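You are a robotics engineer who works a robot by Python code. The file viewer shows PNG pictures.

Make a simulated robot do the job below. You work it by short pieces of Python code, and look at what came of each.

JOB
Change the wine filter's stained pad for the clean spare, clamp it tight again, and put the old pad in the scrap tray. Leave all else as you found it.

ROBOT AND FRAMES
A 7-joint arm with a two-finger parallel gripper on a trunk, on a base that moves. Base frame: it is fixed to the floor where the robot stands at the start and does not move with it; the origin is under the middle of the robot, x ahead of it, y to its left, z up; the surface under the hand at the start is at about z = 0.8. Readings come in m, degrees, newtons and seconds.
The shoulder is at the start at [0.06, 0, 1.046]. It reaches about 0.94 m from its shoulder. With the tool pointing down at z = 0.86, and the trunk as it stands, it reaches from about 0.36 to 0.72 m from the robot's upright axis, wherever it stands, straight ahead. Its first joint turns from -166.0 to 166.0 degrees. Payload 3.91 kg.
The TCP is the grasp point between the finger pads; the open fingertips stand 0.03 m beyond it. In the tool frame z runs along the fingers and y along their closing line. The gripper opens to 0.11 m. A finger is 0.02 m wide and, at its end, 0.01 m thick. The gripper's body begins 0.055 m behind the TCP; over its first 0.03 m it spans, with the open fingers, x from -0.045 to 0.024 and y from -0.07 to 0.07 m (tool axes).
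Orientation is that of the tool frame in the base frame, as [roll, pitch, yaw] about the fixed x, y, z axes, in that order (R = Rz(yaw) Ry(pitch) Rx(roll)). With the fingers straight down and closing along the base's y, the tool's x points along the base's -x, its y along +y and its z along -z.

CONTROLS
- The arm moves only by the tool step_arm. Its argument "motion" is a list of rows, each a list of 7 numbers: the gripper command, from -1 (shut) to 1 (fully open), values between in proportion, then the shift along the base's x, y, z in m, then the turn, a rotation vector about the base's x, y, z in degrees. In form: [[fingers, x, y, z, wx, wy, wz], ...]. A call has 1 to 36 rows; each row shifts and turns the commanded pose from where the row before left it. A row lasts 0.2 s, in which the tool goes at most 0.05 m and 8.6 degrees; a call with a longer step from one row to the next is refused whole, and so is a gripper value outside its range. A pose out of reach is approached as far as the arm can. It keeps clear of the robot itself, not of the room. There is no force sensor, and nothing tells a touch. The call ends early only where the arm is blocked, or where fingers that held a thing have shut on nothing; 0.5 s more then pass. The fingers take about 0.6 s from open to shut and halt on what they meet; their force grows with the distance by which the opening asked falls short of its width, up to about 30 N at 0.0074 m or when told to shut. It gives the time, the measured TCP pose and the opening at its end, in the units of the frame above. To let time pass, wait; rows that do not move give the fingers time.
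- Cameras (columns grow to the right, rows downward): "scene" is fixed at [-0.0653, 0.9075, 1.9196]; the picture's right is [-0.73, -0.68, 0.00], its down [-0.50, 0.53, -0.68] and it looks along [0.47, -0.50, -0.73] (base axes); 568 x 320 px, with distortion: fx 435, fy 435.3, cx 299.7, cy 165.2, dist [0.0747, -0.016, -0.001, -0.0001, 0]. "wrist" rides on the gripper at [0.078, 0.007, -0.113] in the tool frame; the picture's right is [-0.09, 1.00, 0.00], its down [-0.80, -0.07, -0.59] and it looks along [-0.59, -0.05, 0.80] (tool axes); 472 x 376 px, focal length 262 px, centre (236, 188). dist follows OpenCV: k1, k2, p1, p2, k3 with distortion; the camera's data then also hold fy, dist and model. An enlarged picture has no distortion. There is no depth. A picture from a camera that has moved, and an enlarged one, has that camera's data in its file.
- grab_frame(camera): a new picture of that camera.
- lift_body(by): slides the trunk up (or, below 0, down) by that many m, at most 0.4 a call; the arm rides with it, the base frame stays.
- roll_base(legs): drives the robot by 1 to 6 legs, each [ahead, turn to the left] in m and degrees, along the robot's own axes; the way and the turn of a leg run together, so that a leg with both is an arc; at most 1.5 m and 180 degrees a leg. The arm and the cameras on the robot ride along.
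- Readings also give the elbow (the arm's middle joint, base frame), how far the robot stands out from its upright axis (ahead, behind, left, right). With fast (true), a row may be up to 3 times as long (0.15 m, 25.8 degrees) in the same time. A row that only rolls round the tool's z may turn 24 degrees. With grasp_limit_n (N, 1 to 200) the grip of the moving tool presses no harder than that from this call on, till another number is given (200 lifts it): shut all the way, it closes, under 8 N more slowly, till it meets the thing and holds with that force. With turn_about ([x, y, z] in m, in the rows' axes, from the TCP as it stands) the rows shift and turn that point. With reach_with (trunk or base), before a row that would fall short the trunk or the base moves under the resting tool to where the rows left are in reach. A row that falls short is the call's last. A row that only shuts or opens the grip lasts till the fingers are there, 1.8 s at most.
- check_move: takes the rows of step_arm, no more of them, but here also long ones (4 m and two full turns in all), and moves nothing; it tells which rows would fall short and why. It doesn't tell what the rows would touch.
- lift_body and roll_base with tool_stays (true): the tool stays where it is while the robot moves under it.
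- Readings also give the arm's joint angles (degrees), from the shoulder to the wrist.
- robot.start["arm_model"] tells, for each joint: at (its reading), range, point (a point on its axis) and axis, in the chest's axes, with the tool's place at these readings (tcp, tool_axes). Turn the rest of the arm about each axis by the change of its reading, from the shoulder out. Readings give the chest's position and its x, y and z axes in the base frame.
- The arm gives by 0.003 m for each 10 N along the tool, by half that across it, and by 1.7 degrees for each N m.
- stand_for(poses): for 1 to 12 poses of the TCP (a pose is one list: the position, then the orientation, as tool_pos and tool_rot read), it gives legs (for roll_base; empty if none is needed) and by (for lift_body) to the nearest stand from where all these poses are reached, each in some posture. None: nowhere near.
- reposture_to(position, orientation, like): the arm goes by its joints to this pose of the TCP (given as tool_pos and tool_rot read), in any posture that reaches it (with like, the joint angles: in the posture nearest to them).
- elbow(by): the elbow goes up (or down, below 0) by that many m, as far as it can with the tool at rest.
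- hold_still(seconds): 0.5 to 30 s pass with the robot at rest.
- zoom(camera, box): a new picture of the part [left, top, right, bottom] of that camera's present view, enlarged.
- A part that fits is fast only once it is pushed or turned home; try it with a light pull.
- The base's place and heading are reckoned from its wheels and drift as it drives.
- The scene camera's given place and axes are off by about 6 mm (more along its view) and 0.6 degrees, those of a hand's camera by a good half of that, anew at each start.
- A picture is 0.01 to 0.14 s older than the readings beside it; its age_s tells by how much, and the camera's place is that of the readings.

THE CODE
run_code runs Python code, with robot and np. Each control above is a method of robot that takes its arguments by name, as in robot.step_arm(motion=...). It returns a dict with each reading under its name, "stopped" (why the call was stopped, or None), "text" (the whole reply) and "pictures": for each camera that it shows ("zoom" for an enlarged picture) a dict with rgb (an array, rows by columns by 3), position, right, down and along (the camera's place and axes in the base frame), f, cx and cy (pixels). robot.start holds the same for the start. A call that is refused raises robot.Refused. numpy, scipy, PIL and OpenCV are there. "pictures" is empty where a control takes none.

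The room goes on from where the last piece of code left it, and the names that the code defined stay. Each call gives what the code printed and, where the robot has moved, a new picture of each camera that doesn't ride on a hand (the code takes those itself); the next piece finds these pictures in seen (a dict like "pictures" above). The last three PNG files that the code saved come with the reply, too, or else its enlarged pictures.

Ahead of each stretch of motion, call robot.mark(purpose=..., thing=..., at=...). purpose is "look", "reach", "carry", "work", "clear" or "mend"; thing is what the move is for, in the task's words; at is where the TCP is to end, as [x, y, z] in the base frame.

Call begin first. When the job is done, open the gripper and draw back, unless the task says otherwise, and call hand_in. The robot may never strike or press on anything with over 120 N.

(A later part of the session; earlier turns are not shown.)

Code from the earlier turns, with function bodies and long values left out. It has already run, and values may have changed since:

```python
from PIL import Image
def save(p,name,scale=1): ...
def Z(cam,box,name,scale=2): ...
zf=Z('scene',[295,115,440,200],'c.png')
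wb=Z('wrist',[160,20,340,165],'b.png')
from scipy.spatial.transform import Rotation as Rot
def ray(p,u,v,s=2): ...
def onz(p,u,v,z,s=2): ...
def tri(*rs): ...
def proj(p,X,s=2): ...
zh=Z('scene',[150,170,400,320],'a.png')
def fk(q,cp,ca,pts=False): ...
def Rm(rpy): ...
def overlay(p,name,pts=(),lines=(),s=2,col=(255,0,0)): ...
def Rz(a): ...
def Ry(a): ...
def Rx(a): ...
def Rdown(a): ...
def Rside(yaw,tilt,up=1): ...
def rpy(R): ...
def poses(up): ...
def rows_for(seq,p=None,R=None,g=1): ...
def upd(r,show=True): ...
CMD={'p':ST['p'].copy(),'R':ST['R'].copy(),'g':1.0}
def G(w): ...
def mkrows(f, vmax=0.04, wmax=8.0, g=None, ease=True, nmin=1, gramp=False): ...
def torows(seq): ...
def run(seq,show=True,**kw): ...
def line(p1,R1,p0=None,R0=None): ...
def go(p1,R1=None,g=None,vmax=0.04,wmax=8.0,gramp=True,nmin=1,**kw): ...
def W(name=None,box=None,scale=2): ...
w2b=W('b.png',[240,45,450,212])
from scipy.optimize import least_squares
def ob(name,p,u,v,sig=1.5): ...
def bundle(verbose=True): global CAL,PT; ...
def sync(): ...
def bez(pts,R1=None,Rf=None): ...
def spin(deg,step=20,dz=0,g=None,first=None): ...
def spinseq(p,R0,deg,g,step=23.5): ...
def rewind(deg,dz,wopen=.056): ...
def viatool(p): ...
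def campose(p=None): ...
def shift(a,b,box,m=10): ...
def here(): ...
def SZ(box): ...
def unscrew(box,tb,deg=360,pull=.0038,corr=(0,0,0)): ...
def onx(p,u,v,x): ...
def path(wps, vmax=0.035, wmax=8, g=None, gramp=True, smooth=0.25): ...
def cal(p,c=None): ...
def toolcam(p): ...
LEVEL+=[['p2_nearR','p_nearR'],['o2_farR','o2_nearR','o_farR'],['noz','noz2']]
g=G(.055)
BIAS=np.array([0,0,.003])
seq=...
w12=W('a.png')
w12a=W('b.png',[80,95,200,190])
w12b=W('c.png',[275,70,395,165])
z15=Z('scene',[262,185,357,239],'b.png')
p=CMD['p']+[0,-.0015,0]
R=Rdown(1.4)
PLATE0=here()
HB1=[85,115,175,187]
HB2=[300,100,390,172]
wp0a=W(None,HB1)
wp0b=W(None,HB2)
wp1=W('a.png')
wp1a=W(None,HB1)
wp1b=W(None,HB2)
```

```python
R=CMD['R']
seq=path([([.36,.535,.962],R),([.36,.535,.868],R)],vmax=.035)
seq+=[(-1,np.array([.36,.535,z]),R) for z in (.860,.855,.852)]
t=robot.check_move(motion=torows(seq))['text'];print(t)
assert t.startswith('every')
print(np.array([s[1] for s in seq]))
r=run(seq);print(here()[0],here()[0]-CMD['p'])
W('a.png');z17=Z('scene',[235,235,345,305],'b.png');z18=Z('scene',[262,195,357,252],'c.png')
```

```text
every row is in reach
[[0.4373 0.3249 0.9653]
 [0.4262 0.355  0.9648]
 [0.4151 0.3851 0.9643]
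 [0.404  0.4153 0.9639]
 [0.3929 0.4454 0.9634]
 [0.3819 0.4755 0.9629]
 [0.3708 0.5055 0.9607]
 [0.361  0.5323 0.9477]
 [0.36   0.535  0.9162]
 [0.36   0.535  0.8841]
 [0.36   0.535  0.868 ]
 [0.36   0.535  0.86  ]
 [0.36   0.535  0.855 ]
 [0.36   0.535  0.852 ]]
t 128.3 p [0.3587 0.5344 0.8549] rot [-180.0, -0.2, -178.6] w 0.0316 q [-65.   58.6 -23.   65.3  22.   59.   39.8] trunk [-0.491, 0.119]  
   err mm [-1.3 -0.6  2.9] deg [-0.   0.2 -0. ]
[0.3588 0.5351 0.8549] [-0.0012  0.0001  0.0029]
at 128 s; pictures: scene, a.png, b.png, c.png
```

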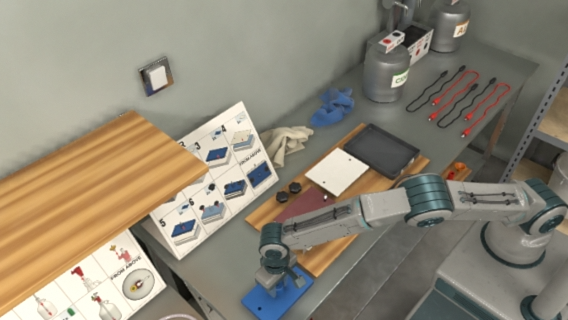

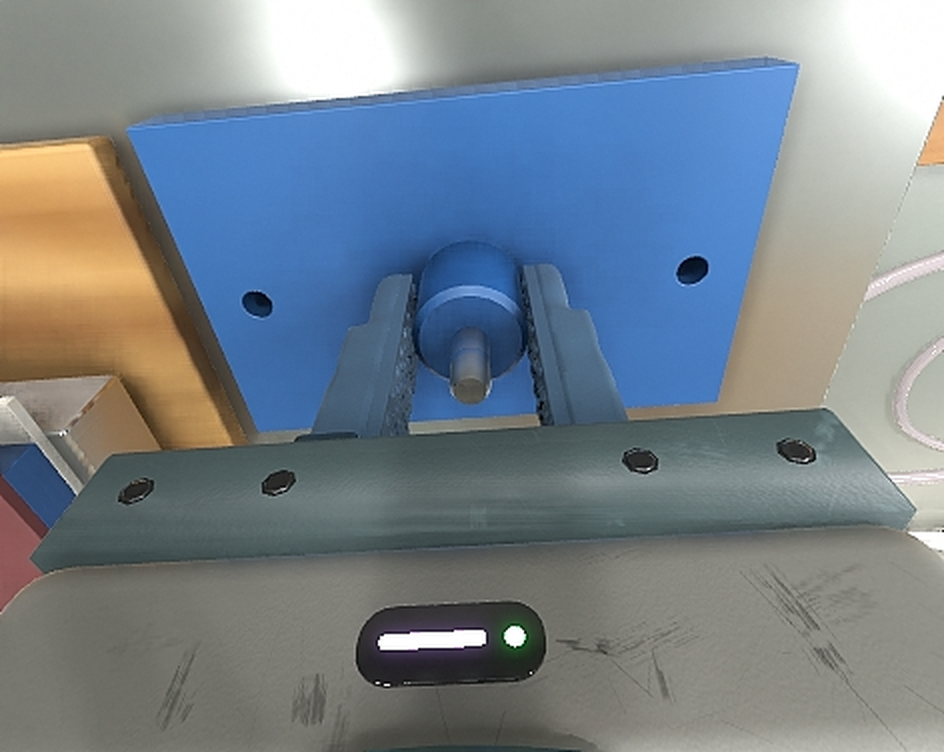

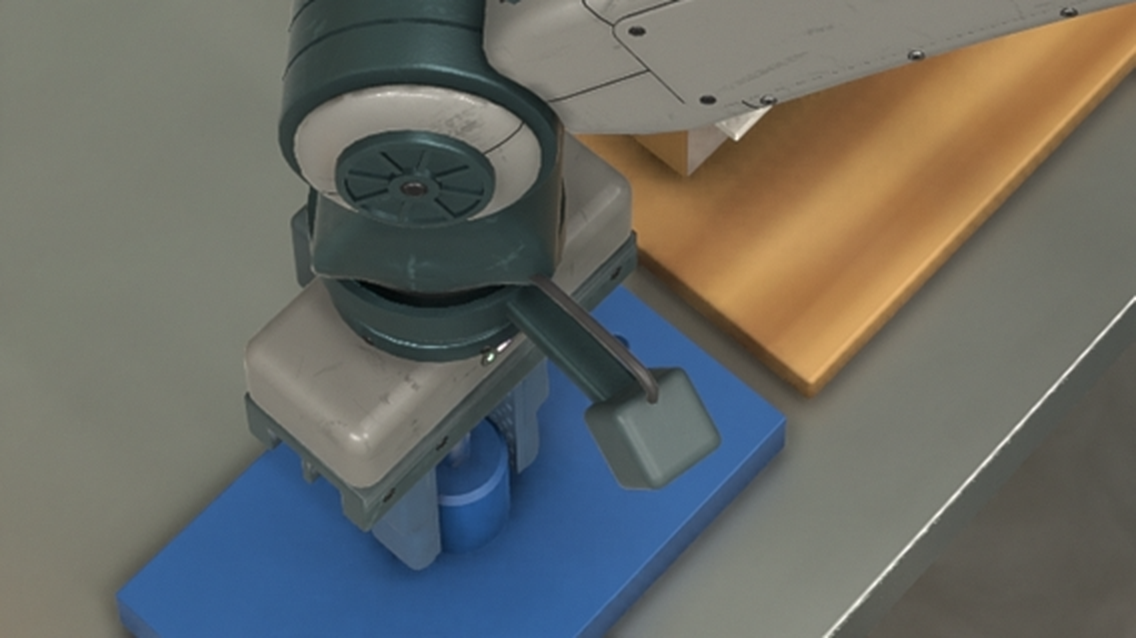

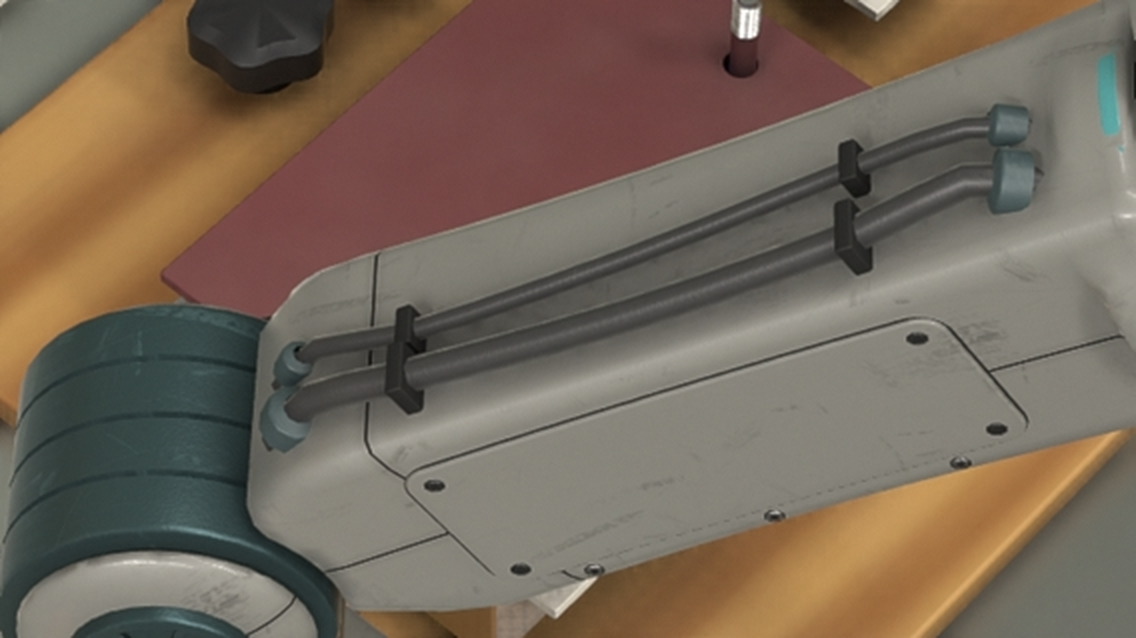

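```python
for i in range(3):
    a=SZ([235,235,345,305])
    r=run([(-1,CMD['p']+[0,0,-.003],CMD['R'])]);b=SZ([235,235,345,305]);sh=shift(a,b,(370,480,520,580));print(here()[0],sh)
    if sh[0][1]<3: break
```

```text
t 128.7 p [0.3584 0.5344 0.8548] rot [-180.0, -0.2, -178.6] w 0.0316 q [-65.   58.7 -22.9  65.2  22.   59.   39.8] trunk [-0.491, 0.119]  
   err mm [-1.6 -0.6  5.8] deg [-0.   0.2 -0. ]
[0.3585 0.5351 0.8548] (array([0.5 , 0.75]), 0.99)
at 129 s; pictures: scene, 250_zoom.png, 252_zoom.png
```

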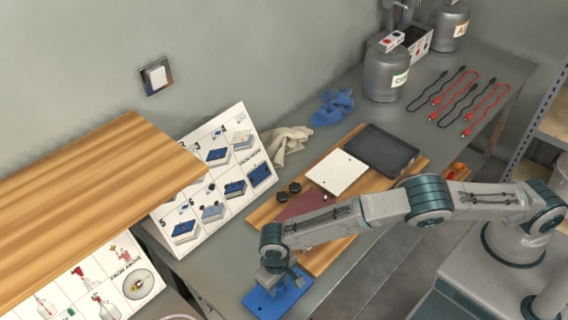

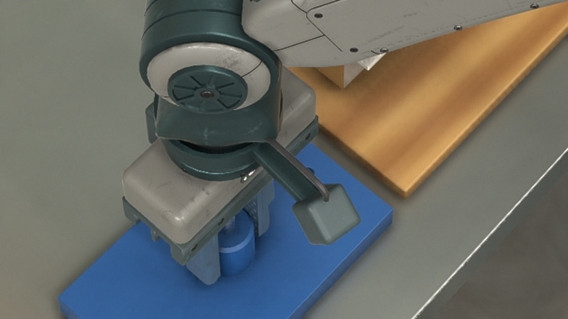

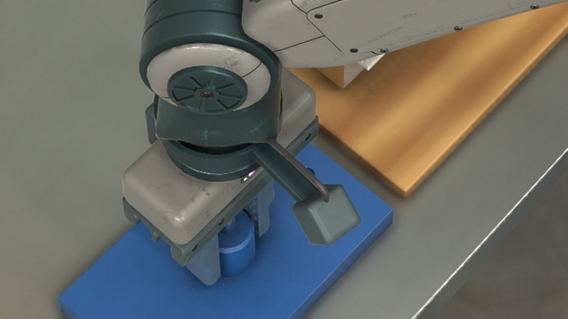

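```python
PARK_P=here()
LEVEL+=[['studR','studL']]
bundle()
tc=cal(toolcam(wp1))
for q in [(112,455),(828,408),(31,556),(915,509),(42,571),(905,527)]: print(q,onx(tc,*q,.024))
tc=cal(toolcam(w2b))
print('finger',[onx(tc,*q,.01)-[0,.029,0] for q in [(199,389),(245,381),(270,390),(290,420),(315,483),(362,487),(405,573),(430,610),(497,730)]])
print('board',onz(cal(z17),810,389,.8105),onz(cal(zf),1037,343,.8105),'table',onz(cal(z17),826,636,.7986),onz(cal(z17),1134,299,.7986),onz(cal(zh),1134,163,.7986))
for z in (.835,.84):
    print('tray rim',[onz(cal(zf),*q,z) for q in [(591,60),(390,228),(768,456),(964,264)]],[onz(cal(wb),*q,z) for q in [(178,622),(720,574)]])
print('tray bottom corner',onz(cal(zf),757,491,.8105),'floor',[onz(cal(wb),*q,.8125) for q in [(203,575),(692,533)]])
```

```text
cost 19.493140283886756 n 191
cal [-2.379  -0.292  -0.8094 -3.8344  3.258  -3.9771 -0.992   3.8246  8.8751 -3.5355  6.4981  1.0217  0.9677 -0.2373 -0.732  -0.4089  0.64    0.4285]
sd [0.3544 0.2756 1.0668 1.0083 1.4814 1.5887 2.6697 2.0368 3.9793 2.1009 2.4185 1.7759 0.6463 1.4336 2.4218 0.211  0.1662 0.9729]
board [ 0.6215 -0.1837  0.809 ] [2.1 1.9 3.6]
boss [0.4436 0.3118 0.9191] [0.3 0.2 1.3]
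kR [0.4443 0.2414 0.9155] [0.3 0.3 1.3]
noz [0.4436 0.3117 0.9409] [0.2 0.2 1.1]
noz2 [0.4438 0.3116 0.941 ] [0.2 0.2 1.1]
o2_farR [0.5156 0.2256 0.8687] [0.3 0.4 1.2]
o2_nearR [0.3766 0.2223 0.8687] [0.3 0.4 1.2]
o_farR [0.5146 0.2254 0.8686] [0.3 0.3 1.2]
o_nearR [0.3753 0.2225 0.8686] [0.3 0.3 1.2]
p2_nearR [0.3918 0.2227 0.8868] [0.3 0.4 1.1]
p_farR [0.4992 0.2252 0.8867] [0.2 0.3 1.1]
p_nearR [0.3906 0.223  0.8867] [0.3 0.2 1.1]
s_farL [0.5853 0.1824 0.8341] [0.3 0.3 1.2]
s_farR [0.5884 0.0072 0.8341] [0.5 0.7 1.2]
s_hL [0.5162 0.1631 0.8342] [0.3 0.4 1.2]
s_hR [0.5186 0.0234 0.8341] [0.5 0.6 1.2]
s_nearL [0.446  0.1797 0.8342] [0.2 0.3 1.2]
s_nearR [0.4492 0.0042 0.8341] [0.5 0.6 1.2]
studL [0.4425 0.3809 0.8976] [0.3 0.3 1.1]
studR [0.4456 0.2418 0.8976] [0.2 0.3 1.1]
big []
(112, 455) [ 0.024  -0.0527 -0.0562]
(828, 408) [ 0.024   0.0536 -0.0561]
(31, 556) [ 0.024  -0.0531 -0.0739]
(915, 509) [ 0.024   0.0535 -0.0743]
(42, 571) [ 0.024  -0.0501 -0.0762]
(905, 527) [ 0.024   0.0509 -0.0766]
finger [array([0.01  , 0.0009, 0.0297]), array([0.01  , 0.0071, 0.031 ]), array([0.01  , 0.0097, 0.0277]), array([0.01  , 0.0104, 0.0187]), array([0.01  , 0.0097, 0.0028]), array([0.01  , 0.0145, 0.0011]), array([ 0.01  ,  0.0141, -0.0163]), array([ 0.01  ,  0.0146, -0.0228]), array([ 0.01  ,  0.0147, -0.0401])]
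board [0.311  0.4298 0.8105] [ 0.323  -0.1876  0.8105] table [0.2576 0.4818 0.7986] [0.2615 0.3307 0.7986] [0.2649 0.0352 0.7986]
tray rim [array([ 0.5831, -0.179 ,  0.835 ]), array([ 0.5797, -0.0155,  0.835 ]), array([ 0.3644, -0.0194,  0.835 ]), array([ 0.3674, -0.1845,  0.835 ])] [array([ 0.5837, -0.1795,  0.835 ]), array([ 0.581, -0.008,  0.835])]
tray rim [array([ 0.5802, -0.174 ,  0.84  ]), array([ 0.5767, -0.0112,  0.84  ]), array([ 0.3624, -0.0152,  0.84  ]), array([ 0.3654, -0.1795,  0.84  ])] [array([ 0.5813, -0.1785,  0.84  ]), array([ 0.5787, -0.0091,  0.84  ])]
tray bottom corner [ 0.3654 -0.0192  0.8105] floor [array([ 0.5781, -0.1731,  0.8125]), array([ 0.5763, -0.0129,  0.8125])]
at 129 s; pictures: none, as the robot has not moved
```

```python
g=G(.052)
robot.mark(purpose='clear',thing="filter's top plate",at=[.36,.535,.92])
run([(g,CMD['p']+[0,0,.003],CMD['R']),(g,CMD['p']+[0,0,.003],CMD['R'])])
wpP=W();wpPa=W(None,HB1);wpPb=W(None,HB2)
FY=1.3
seq=path([([.36,.535,.935],CMD['R']),([.315,.36,.925],Rside(5,18)),([.315,.309,.885],Rside(FY,2)),([.326,.309,.870],Rside(FY,0))],vmax=.03,wmax=7.5)
n=len(seq);seq=[(G(np.interp(i,[4,n-4],[.052,.018])),p,R) for i,(g,p,R) in enumerate(seq)]
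chk=seq+[(-1,np.array(p),R) for p,R in [([.355,.309,.865],Rside(FY,0)),([.355,.309,.92],Rside(FY,0)),([.40,.12,.94],Rside(-45,10)),([.473,-.03,.875],Rside(-89,23)),([.44,.06,.93],Rside(-50,23)),([.40,.092,.86],Rside(1,14)),([.435,.092,.858],Rside(1,14)),([.42,.092,.92],Rside(1,8)),([.355,.309,.92],Rside(FY,0)),([.355,.309,.865],Rside(FY,0))]]
t=robot.check_move(motion=torows(seq))['text'];print(n,t)
print(robot.check_move(motion=torows(chk[1:n:2]+chk[n:]))['text'])
assert t.startswith('every')
robot.mark(purpose='reach',thing="stained pad",at=[.355,.309,.869])
r=run(seq);print(r['text']);print(here()[0],here()[0]-CMD['p'])
w14=W('a.png');z19=Z('scene',[262,185,402,300],'b.png')
```

```text
t 129.4 p [0.3583 0.5345 0.8544] rot [-180.0, -0.3, -178.6] w 0.0523 q [-65.   58.7 -22.8  65.3  22.   59.   39.8] trunk [-0.491, 0.119]  
   err mm [-1.7 -0.5  2.4] deg [-0.01  0.3  -0.  ]
21 every row is in reach
every row is in reach
t 134.0 p [0.3266 0.3073 0.873 ] rot [89.8, 0.0, 91.1] w 0.0175 q [-91.8  63.2 -30.6 130.3  70.3 -68.4 107.8] trunk [-0.491, 0.119]  
   err mm [ 0.6 -1.7  3. ] deg [ 0.  -0.2 -0.2]
clock: 134.0
tool_pos: [0.3266, 0.3073, 0.873]
tool_rot: [89.8, 0.0, 91.1]
gripper_width: 0.0175
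joint angles: [-91.8, 63.2, -30.6, 130.3, 70.3, -68.4, 107.8]
elbow: [-0.0467, 0.3527, 1.1884]
joints allow a turn about the tool's z of: [70.0, -170.0]
trunk travel left (down, up): [-0.491, 0.119]
robot x, y, heading: [-0.1154, -0.0042, 0.1]
stands out: [0.474, 0.249, 0.436, 0.258]
chest position: [-0.0925, 0.0095, 1.0515]
chest axes: [[0.9997, -0.0005, -0.0239], [0.0003, 1.0, -0.0095], [0.0239, 0.0095, 0.9997]]
[0.3273 0.3084 0.8727] [ 0.0013 -0.0006  0.0027]
at 134 s; pictures: scene, a.png, b.png
```

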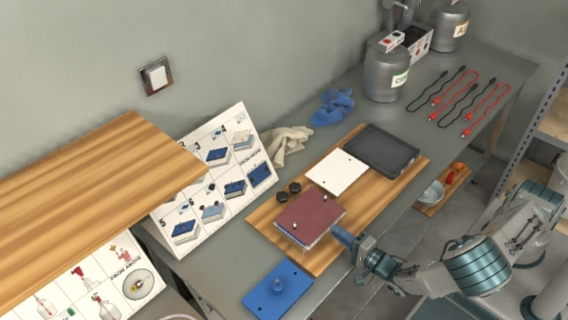

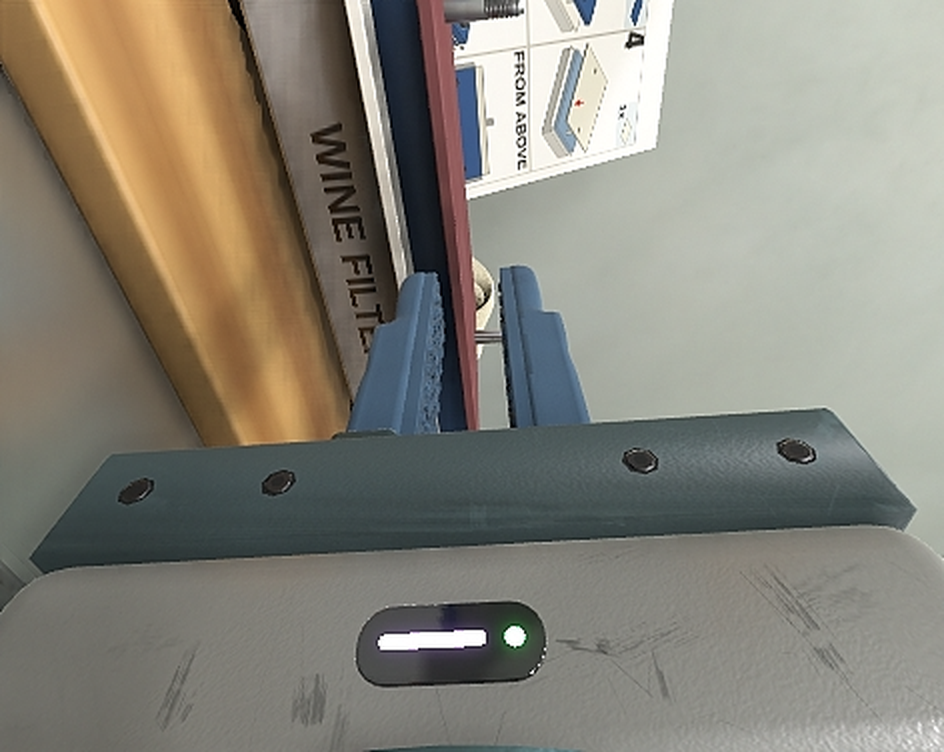

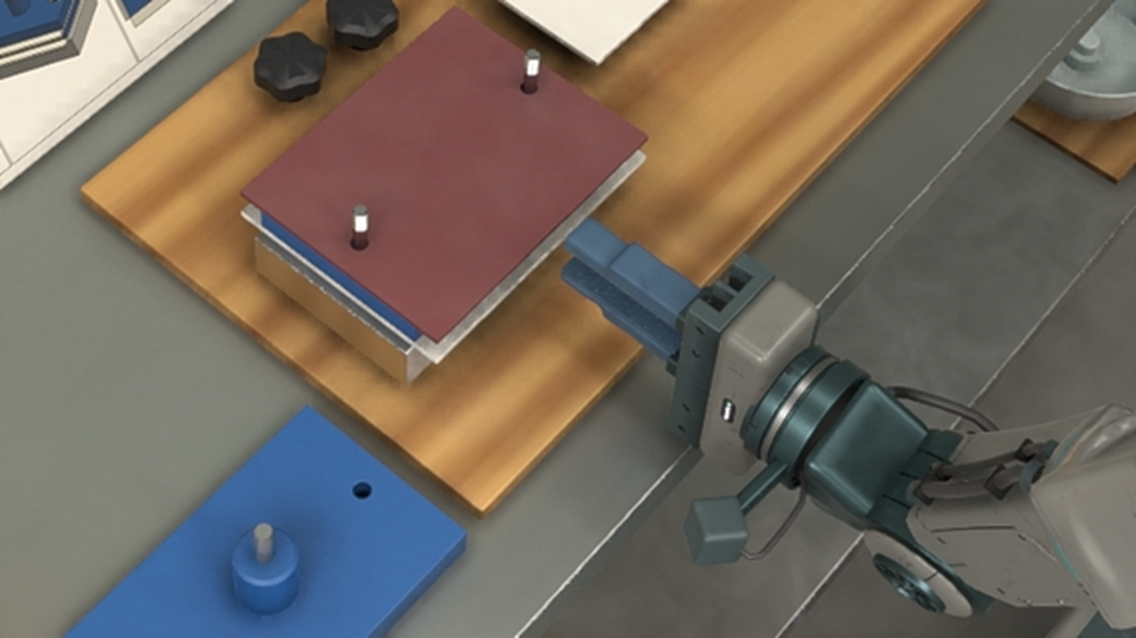

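```python
w14a=W('a.png',[175,85,285,173]);PB=[258,178,362,256]
z20=Z('scene',[262,178,357,232],'b.png');z21=Z('scene',[262,203,357,257],'c.png');w14b=W(None,[170,0,280,88])
```

```text
at 134 s; pictures: a.png, b.png, c.png
```

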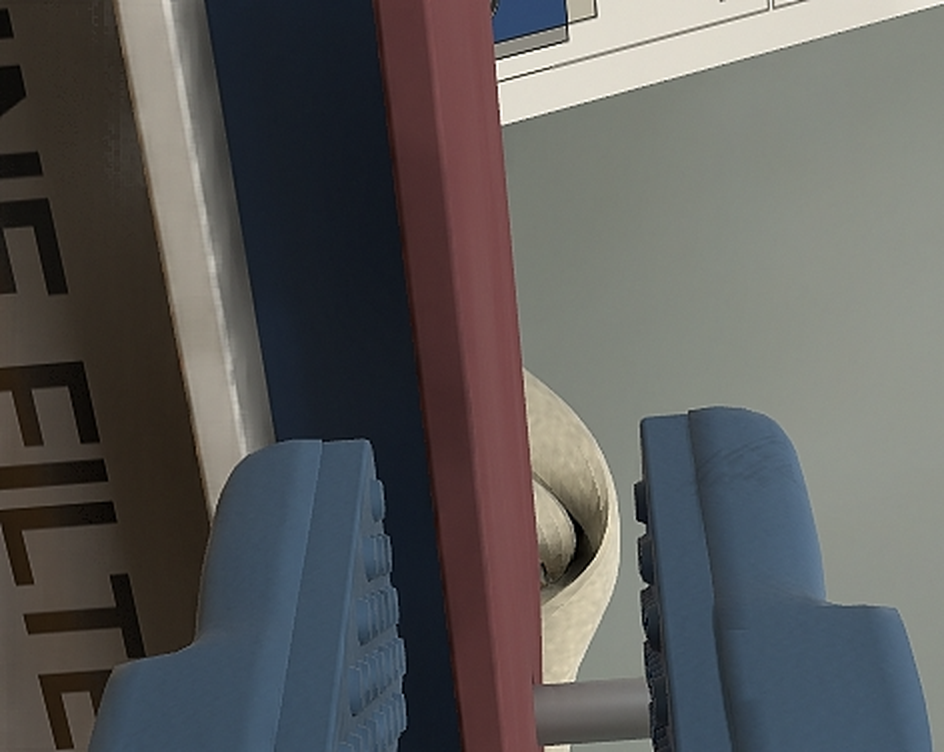

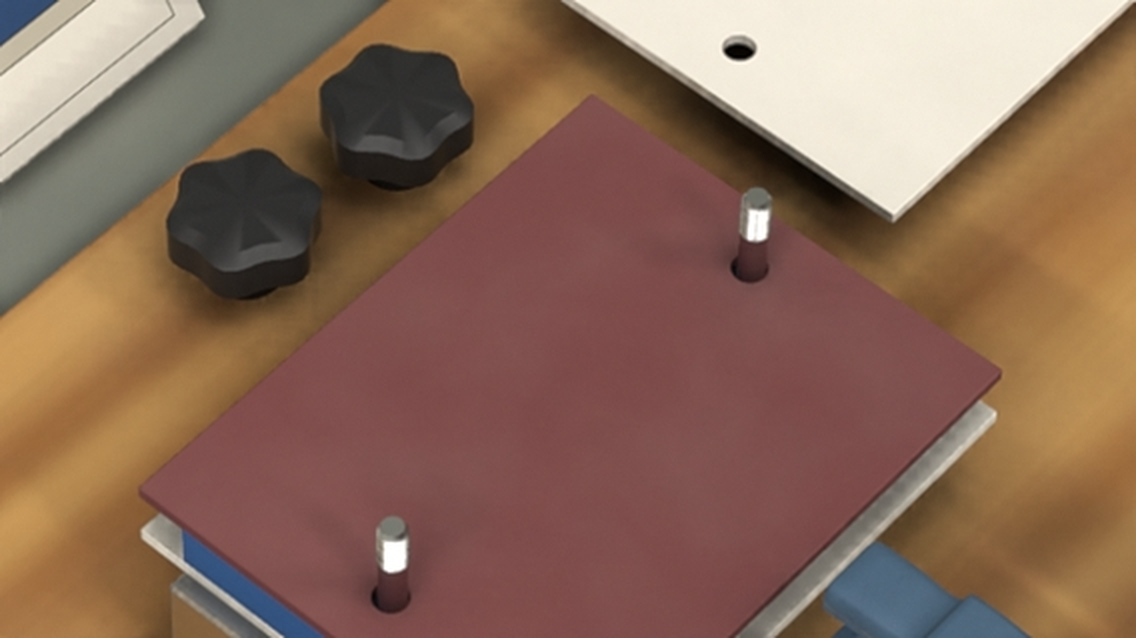

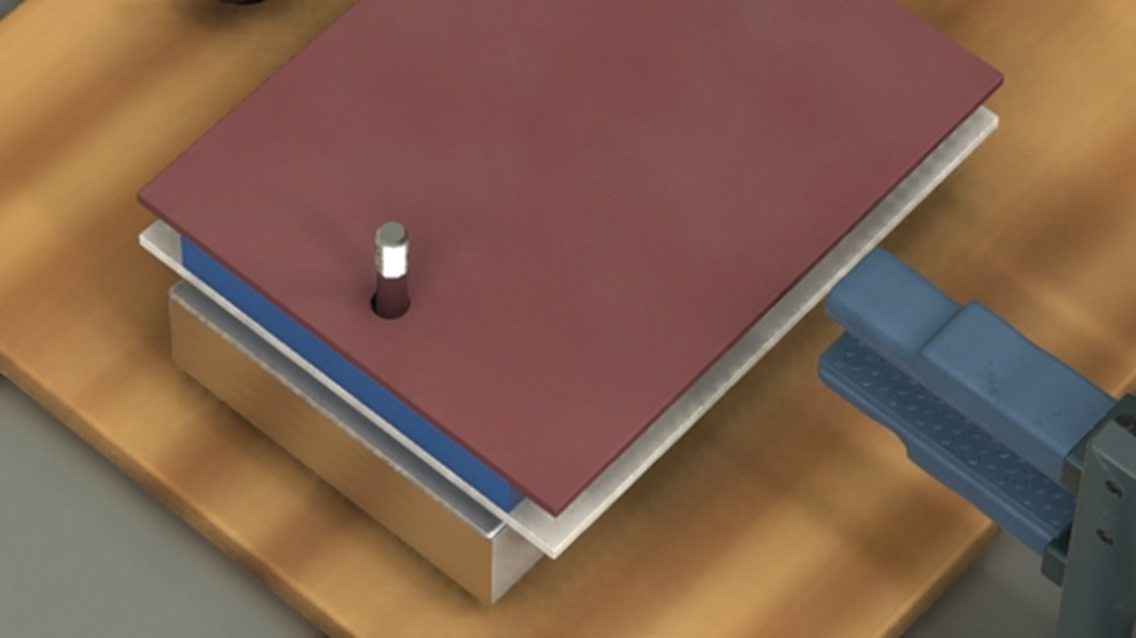

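```python
c=cal(w14a);hp,hR=here()
for n,q in dict(wbot=(185,400),wtop=(235,400),rbot=(423,400),rtop=(468,400)).items():
    X=onx(c,*q,.3745);print(n,X,hR.T@(X-hp))
tc=cal(toolcam(w14a))
print([onx(tc,*q,.0096) for q in [(368,440),(225,485),(203,570),(641,419),(795,450),(815,530)]])
ob('studR',z20,757.5,197);ob('studL',z20,393,527)
c0,c1=cal(z20),cal(z21)
OLD={'farR':onz(c0,592,94,.8687),'nearR':onz(c0,1002,372,.8687),'farL':onz(c0,139,489,.8687),'nearL':onz(c1,556,510,.8687)}
print(OLD,(OLD['nearR']+OLD['nearL'])/2,sum(OLD.values())/4)
print(onz(c0,757.5,197,.8976),onz(c0,393,527,.8976))
print('finger corner',onz(c1,820,356,hp[2]-.0093),hp+hR@[.0096,-.0093,.0304])
```

```text
wbot [0.3745 0.3159 0.848 ] [ 0.0066 -0.0248  0.0472]
wtop [0.3745 0.3156 0.8518] [ 0.0063 -0.021   0.0473]
rbot [0.3745 0.3144 0.8663] [ 0.005  -0.0066  0.0473]
rtop [0.3745 0.3141 0.8697] [ 0.0047 -0.0031  0.0473]
[array([ 0.0096, -0.0094,  0.0308]), array([ 0.0096, -0.0189,  0.0255]), array([ 0.0096, -0.0191,  0.0134]), array([0.0096, 0.0097, 0.0307]), array([0.0096, 0.0197, 0.024 ]), array([0.0096, 0.0198, 0.0124])]
{'farR': array([0.516 , 0.2264, 0.8687]), 'nearR': array([0.3767, 0.223 , 0.8687]), 'farL': array([0.5112, 0.4018, 0.8687]), 'nearL': array([0.3724, 0.3975, 0.8687])} [0.3745 0.3103 0.8687] [0.4441 0.3122 0.8687]
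[0.4459 0.2414 0.8976] [0.4424 0.3809 0.8976]
finger corner [0.3573 0.3175 0.8634] [0.3575 0.3186 0.8635]
at 134 s; pictures: none, as the robot has not moved
```

```python
fw=Rz(FY)@[1,0,0]
r=go(CMD['p']+fw*.014+[0,.001,0],vmax=.008);hp,hR=here();print(hp,rpy(hR))
w15=W('a.png',[175,85,285,173])
```

```text
t 134.8 p [0.341  0.3093 0.8747] rot [89.8, 0.2, 91.2] w 0.0175 q [-90.5  63.2 -31.5 129.   68.7 -67.6 107.2] trunk [-0.491, 0.119]  
   err mm [ 1.0036 -1.0176  4.7   ] deg [-0.2 -0.2 -0.1]
[0.3413 0.31   0.8739] [89.8633  0.0813 91.1451]
at 135 s; pictures: scene, a.png
```

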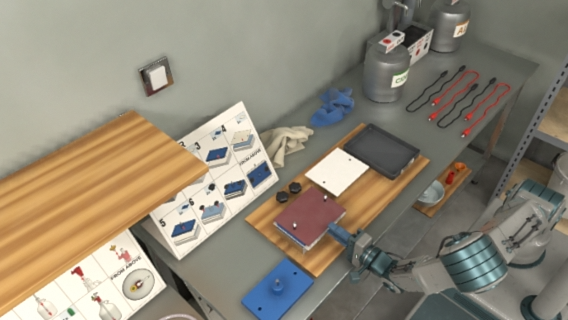

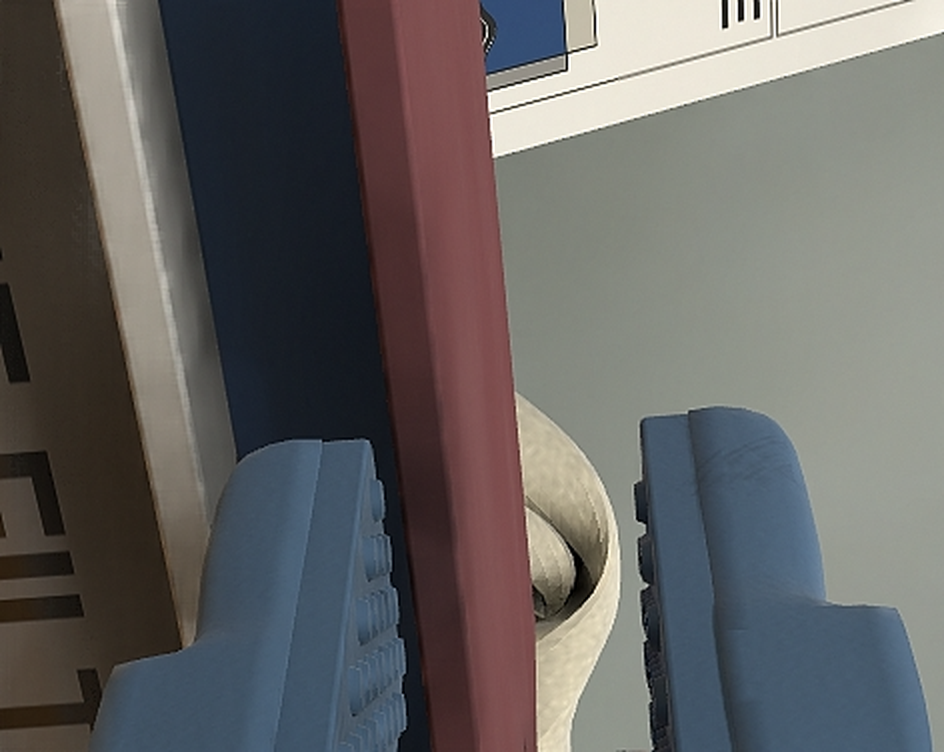

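```python
p=CMD['p'].copy();R=CMD['R'];g=CMD['g']
r=run([(g,p+fw*.004+[0,0,-.0012],R),(g,p+fw*.010+[0,0,-.0015],R),(g,p+fw*.014+[0,0,-.0015],R)])
print(here()[0]);W('a.png',[175,85,285,173])
r=run([(-1,CMD['p'],R)]);print(here()[0])
w16=W('b.png',[175,85,285,173]);z22=Z('scene',PB,'c.png')
```

```text
t 135.9 p [0.3547 0.3116 0.8726] rot [89.8, 0.2, 91.2] w 0.0175 q [-88.9  63.8 -32.  127.5  67.3 -67.1 107.2] trunk [-0.491, 0.119]  
   err mm [0.7072 0.9648 4.1   ] deg [-0.2 -0.2 -0.1]
[0.3542 0.3118 0.8718]
t 136.7 p [0.3552 0.3112 0.8731] rot [89.9, 0.3, 91.1] w 0.0029 q [-88.8  63.7 -32.1 127.5  67.3 -67.  106.9] trunk [-0.491, 0.119]  
   err mm [1.2072 0.5648 4.6   ] deg [-0.3  -0.11 -0.2 ]
[0.3544 0.311  0.8728]
at 137 s; pictures: scene, a.png, b.png, c.png
```

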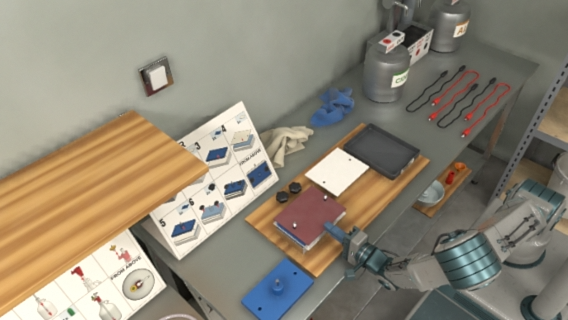

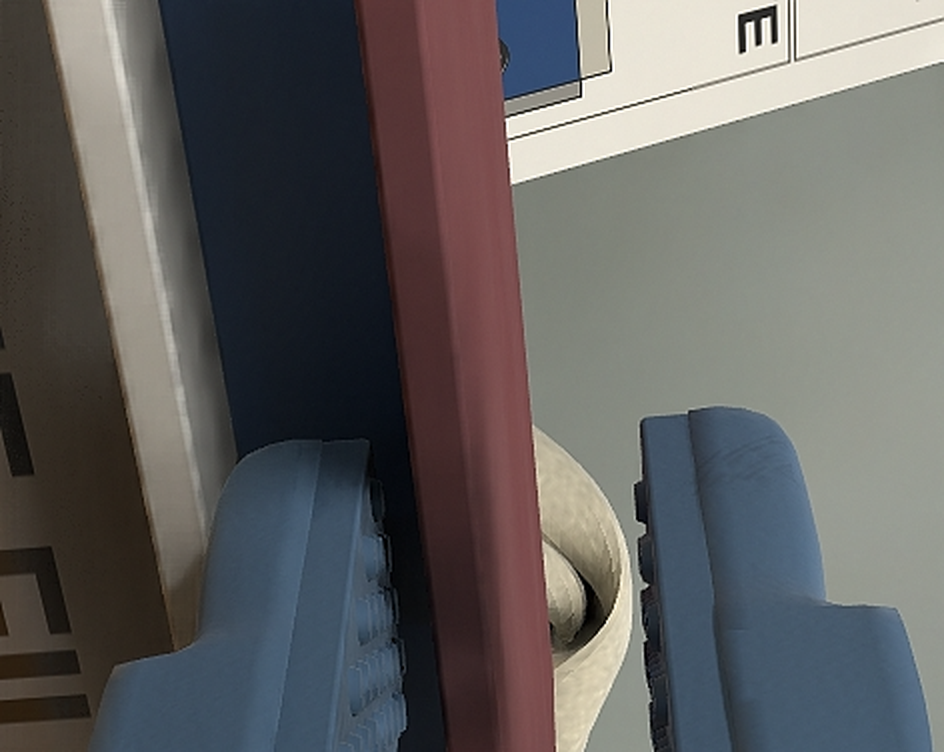

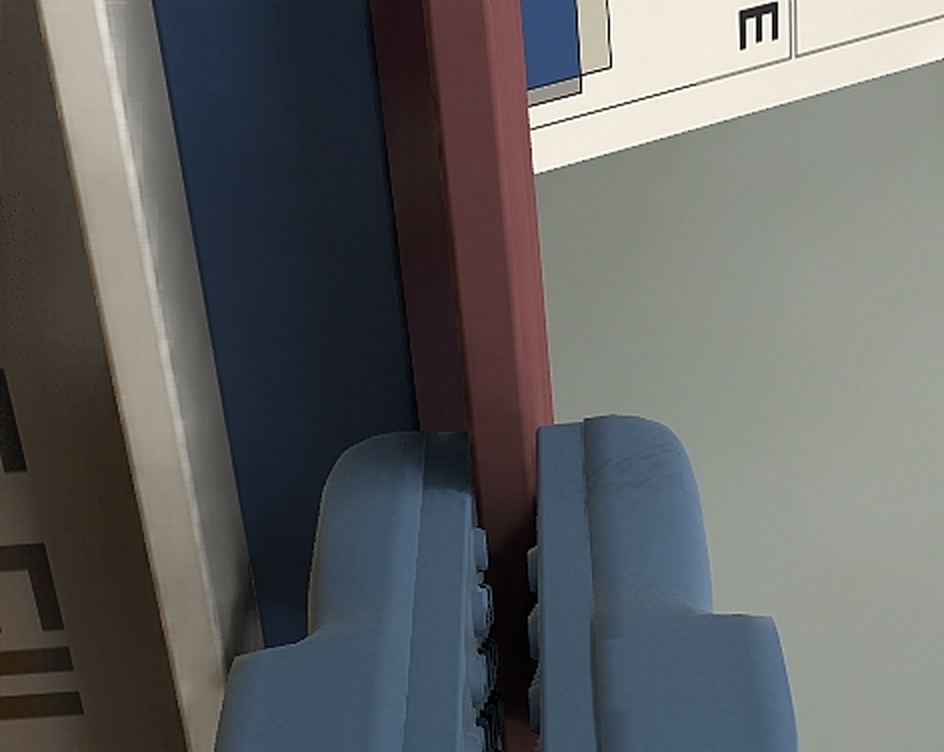

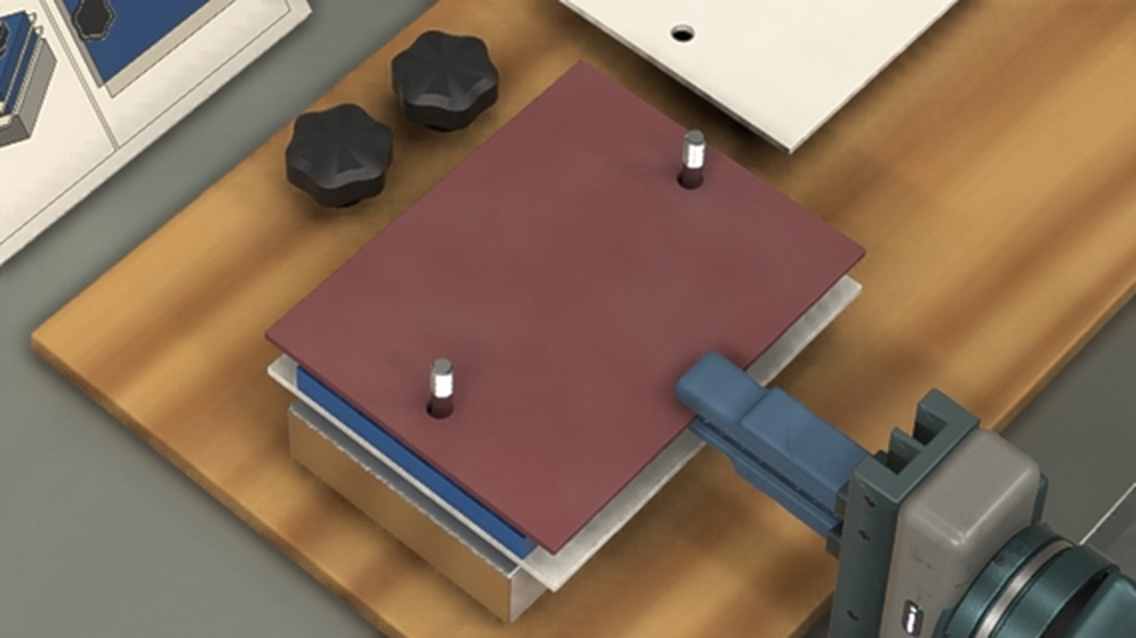

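```python
OLDGRIP=here();OLDCMD=CMD['p'].copy()
robot.mark(purpose='carry',thing="stained pad",at=[.473,-.03,.875])
p=CMD['p'].copy();R=CMD['R']
r=run([(-1,p+[0,0,z],R) for z in (.003,.008,.014,.021,.028,.036,.043)]);print(here()[0],rpy(here()[1]))
w17=W('a.png');w17a=W('b.png',[175,0,325,150]);z23=Z('scene',[258,170,362,248],'c.png')
```

```text
t 138.5 p [0.3542 0.3104 0.915 ] rot [90.0, 0.2, 91.2] w 0.0029 q [-90.8  57.3 -35.1 130.9  65.2 -65.6 104.2] trunk [-0.491, 0.119]  
   err mm [ 0.2072 -0.2352  3.5   ] deg [-0.2 -0.  -0.1]
[0.3539 0.3102 0.9143] [89.9974  0.2318 91.1259]
at 138 s; pictures: scene, a.png, b.png, c.png
```

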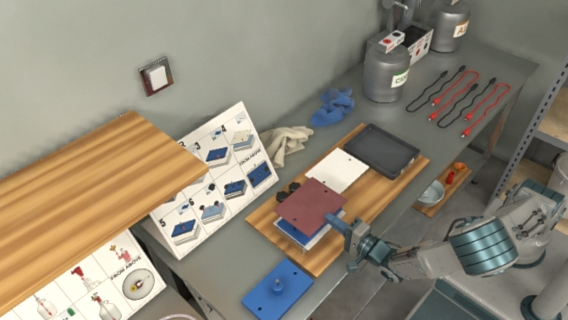

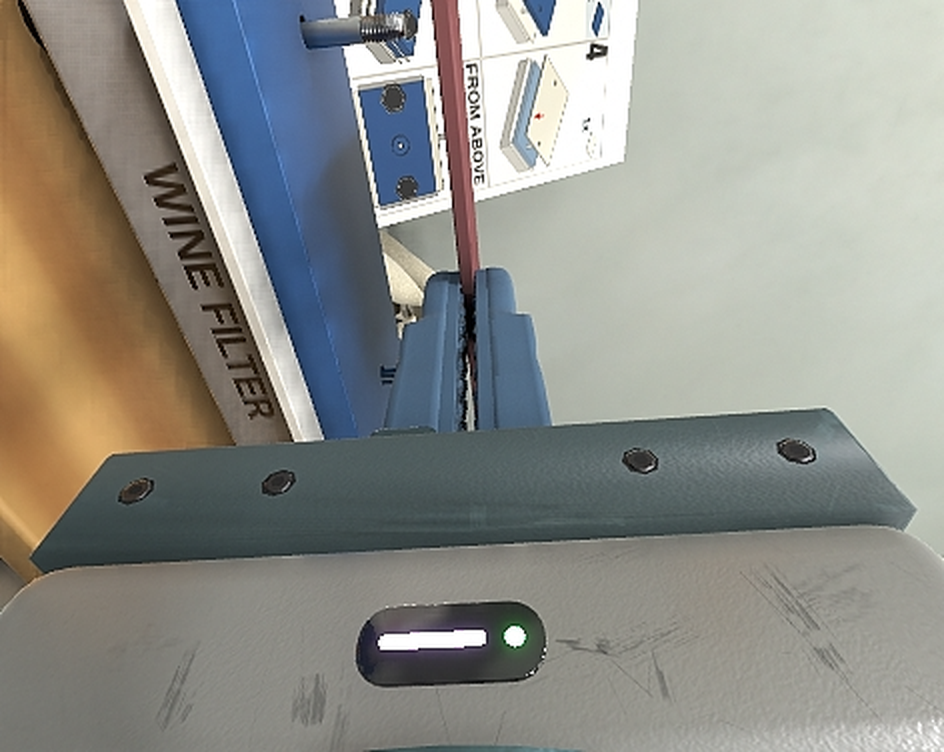

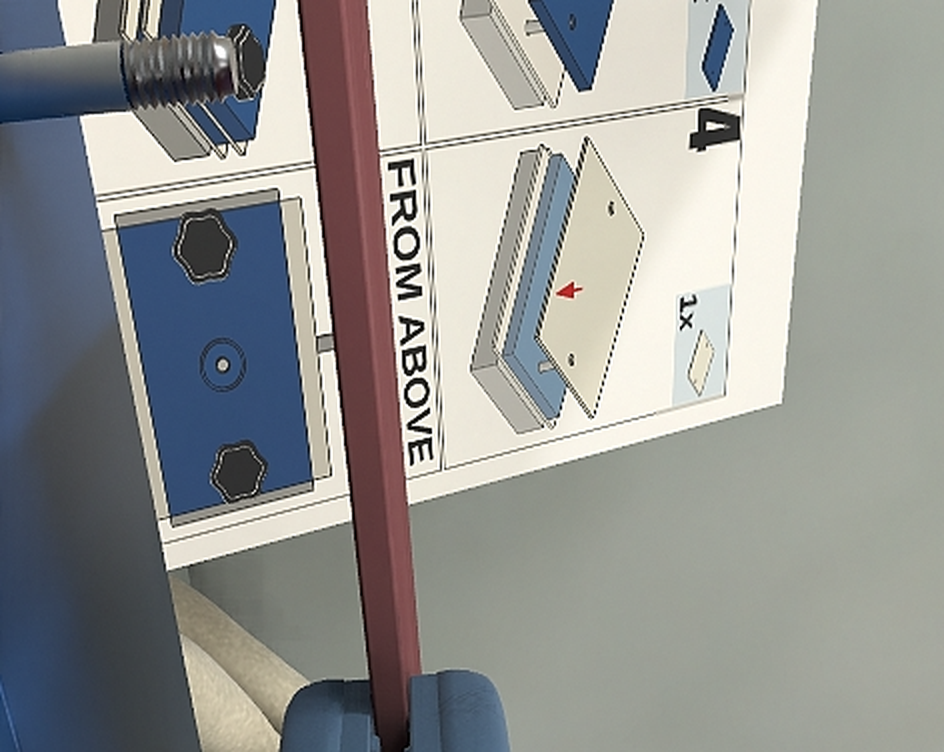

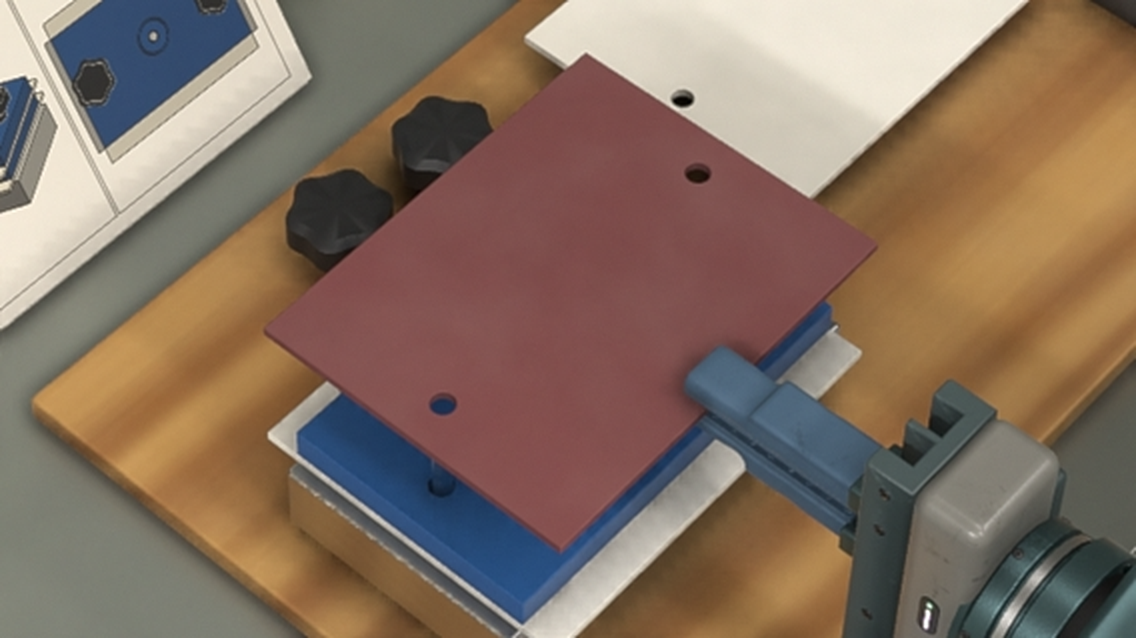

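```python
PADM={'farR':(.0696,-.0877,0),'nearR':(-.0696,-.0877,0),'nearL':(-.0696,.0877,0),'farL':(.0696,.0877,0),'hR':(0,-.0698,0),'hL':(0,.0698,0)}
def fitpad(obs,hp,hR,x0=None,zs=.0004):
    def res(x):
        R=Rm(x[3:]);r=[]
        for c,k,uv in obs: r+=list((proj(c,x[:3]+R@PADM[k])-uv)/(1.0 if k[0]=='h' else 1.5))
        r.append((R[:,2]@(x[:3]-(hp+hR@[0,0,.025]))-.0016)/zs)
        r.append(np.degrees(R[:,2]@hR[:,0])/.4)
        return r
    s=least_squares(res,np.r_[hp+hR@[0,0,.09],0,0,0] if x0 is None else x0,x_scale=[.001]*3+[1]*3)
    print('pad',s.x,'res',np.round(s.fun,1));return s.x[:3],Rm(s.x[3:])
hp,hR=here();c=cal(z23)
pc,pR=fitpad([(c,k,uv) for k,uv in dict(farR=(586,53),nearR=(878,244),nearL=(561,546),farL=(263,329),hR=(698,173),hL=(443,404)).items()],hp,hR)
INH=(hR.T@(pc-hp),hR.T@pR);print(INH[0])
def boxpts(lo,hi,n=4): return np.array([[a,b,c_] for a in np.linspace(lo[0],hi[0],n) for b in np.linspace(lo[1],hi[1],n) for c_ in np.linspace(lo[2],hi[2],n)])
def handpts(w):
    return {'body':boxpts((-.025,-.056,-.105),(.025,.056,-.055)),'aux':boxpts((-.046,-.02,-.1),(-.02,.02,-.055)),'cam':boxpts((.055,-.018,-.145),(.108,.032,-.095)),
      'wrist':boxpts((-.045,-.045,-.25),(.045,.045,-.105),6),'lowf':np.vstack([boxpts((-.01,-w/2-.0103,.002),(.01,-w/2,.029),8),boxpts((-.01,-w/2-.0148,-.055),(.01,-w/2,.002),8)])}
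OBST={'table':((.26,-1,0),(.9,.68,.7986)),'board':((.312,-.19,0),(.62,.433,.8105)),'filter':((.372,.214,0),(.517,.408,.867)),'studR':((.441,.237,0),(.45,.246,.898)),'studL':((.438,.377,0),(.447,.385,.898)),
 'spare':((.446,.004,.831),(.589,.183,.8345)),'trayL':((.365,-.018,0),(.583,-.008,.839)),'trayR':((.365,-.185,0),(.583,-.177,.839)),'trayN':((.362,-.185,0),(.369,-.01,.839)),'trayF':((.577,-.185,0),(.584,-.01,.839)),'knobs':((.548,.22,0),(.598,.326,.84))}
def dist(X,b): 
    d=np.maximum(np.array(b[0])-X,X-np.array(b[1]));return np.where((d<0).all(1),d.max(1),np.linalg.norm(np.maximum(d,0),axis=1)).min()
def clear(seq,bias=(0,0,.0035),inh=None,lim=.03,skip=()):
    out={}
    for i,(g,p,R) in enumerate(seq):
        H=handpts(max(.003,(g+1)*.055))
        if inh: H['pad']=boxpts((-.07,-.088,-.003),(.07,.088,0),15)@inh[1].T+inh[0]
        for k,X in H.items():
            Y=X@R.T+p+bias
            for n,b in OBST.items():
                if n in skip: continue
                d=dist(Y,b)
                if d<out.get((k,n),(lim,))[0]: out[k,n]=(round(float(d),4),i)
    print(out)
TB=np.array([0,0,.0035])
Rt=Rside(-88.9,23)
far=INH[0]+INH[1]@[.07,0,-.003]
pt=np.array([.4745,-.170,.8145])-Rt@far;print(pt)
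seq=path([([.385,.17,.94],Rside(-28,5)),([.465,0,.935],Rside(-80,19)),(pt-TB+[0,0,.02],Rt),(pt-TB+[0,0,.003],Rt)],vmax=.028,wmax=7)
print(len(seq),robot.check_move(motion=torows(seq))['text']);clear(seq,inh=INH)
```

```text
pad [ 0.4434  0.3117  0.915  -0.0996  0.8472  1.4982] res [-0.   0.1  0.1 -0.8 -0.3  0.8  0.4 -0.2 -0.2  0.4  0.  -0.3  0.  -0.3]
[-0.0003  0.0006  0.0896]
[ 0.4715 -0.0245  0.88  ]
16 every row is in reach
{('pad', 'studR'): (0.0164, 0), ('pad', 'studL'): (0.017, 0), ('pad', 'trayR'): (0.0036, 15), ('pad', 'trayF'): (0.0144, 14), ('pad', 'board'): (0.0066, 15), ('pad', 'trayN'): (0.0163, 15), ('body', 'spare'): (0.0184, 15), ('lowf', 'trayL'): (0.0282, 15), ('pad', 'table'): (0.0185, 15)}
at 138 s; pictures: scene
```

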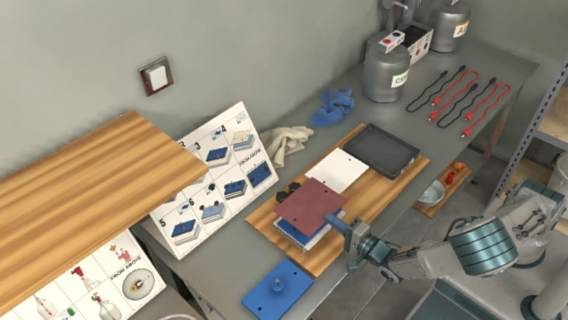

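```python
Rt=Rside(-88.9,21)
pt=np.array([.4745,-.165,.8145])-Rt@far;print(pt)
seq=path([([.385,.17,.94],Rside(-28,5)),([.465,0.005,.93],Rside(-80,18)),(pt-TB+[0,0,.02],Rt),(pt-TB+[0,0,.001],Rt)],vmax=.026,wmax=7)
seq=seq[:-1]+[(-1,(seq[-2][1]+2*seq[-1][1])/3,Rt),seq[-1]]
t=robot.check_move(motion=torows(seq))['text'];print(t);clear(seq,inh=INH);assert t.startswith('every')
r=run(seq);print(here()[0],r['elbow'])
w18=W('a.png');z24=Z('scene',[320,110,440,190],'b.png');z25=Z('scene',PB,'c.png')
```

```text
[ 0.4715 -0.0173  0.8748]
every row is in reach
{('pad', 'studR'): (0.0162, 0), ('pad', 'studL'): (0.0168, 0), ('body', 'filter'): (0.0299, 6), ('pad', 'trayR'): (0.0087, 15), ('pad', 'trayN'): (0.016, 17), ('pad', 'trayF'): (0.0145, 15), ('body', 'spare'): (0.0088, 17), ('pad', 'table'): (0.0165, 17), ('pad', 'board'): (0.0046, 17), ('lowf', 'trayL'): (0.0209, 17), ('wrist', 'studR'): (0.026, 17), ('lowf', 'spare'): (0.0299, 17)}
t 142.3 p [ 0.4715 -0.0168  0.8751] rot [111.0, -0.1, 1.2] w 0.0029 q [-41.1  58.1 -31.6  98.1 135.9 -62.   50.4] trunk [-0.491, 0.119]  
   err mm [0.0155 0.505  2.7621] deg [ 0.  -0.1  0.1]
[ 0.4716 -0.016   0.8751] [0.215, 0.2098, 1.2186]
at 142 s; pictures: scene, a.png, b.png, c.png
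```

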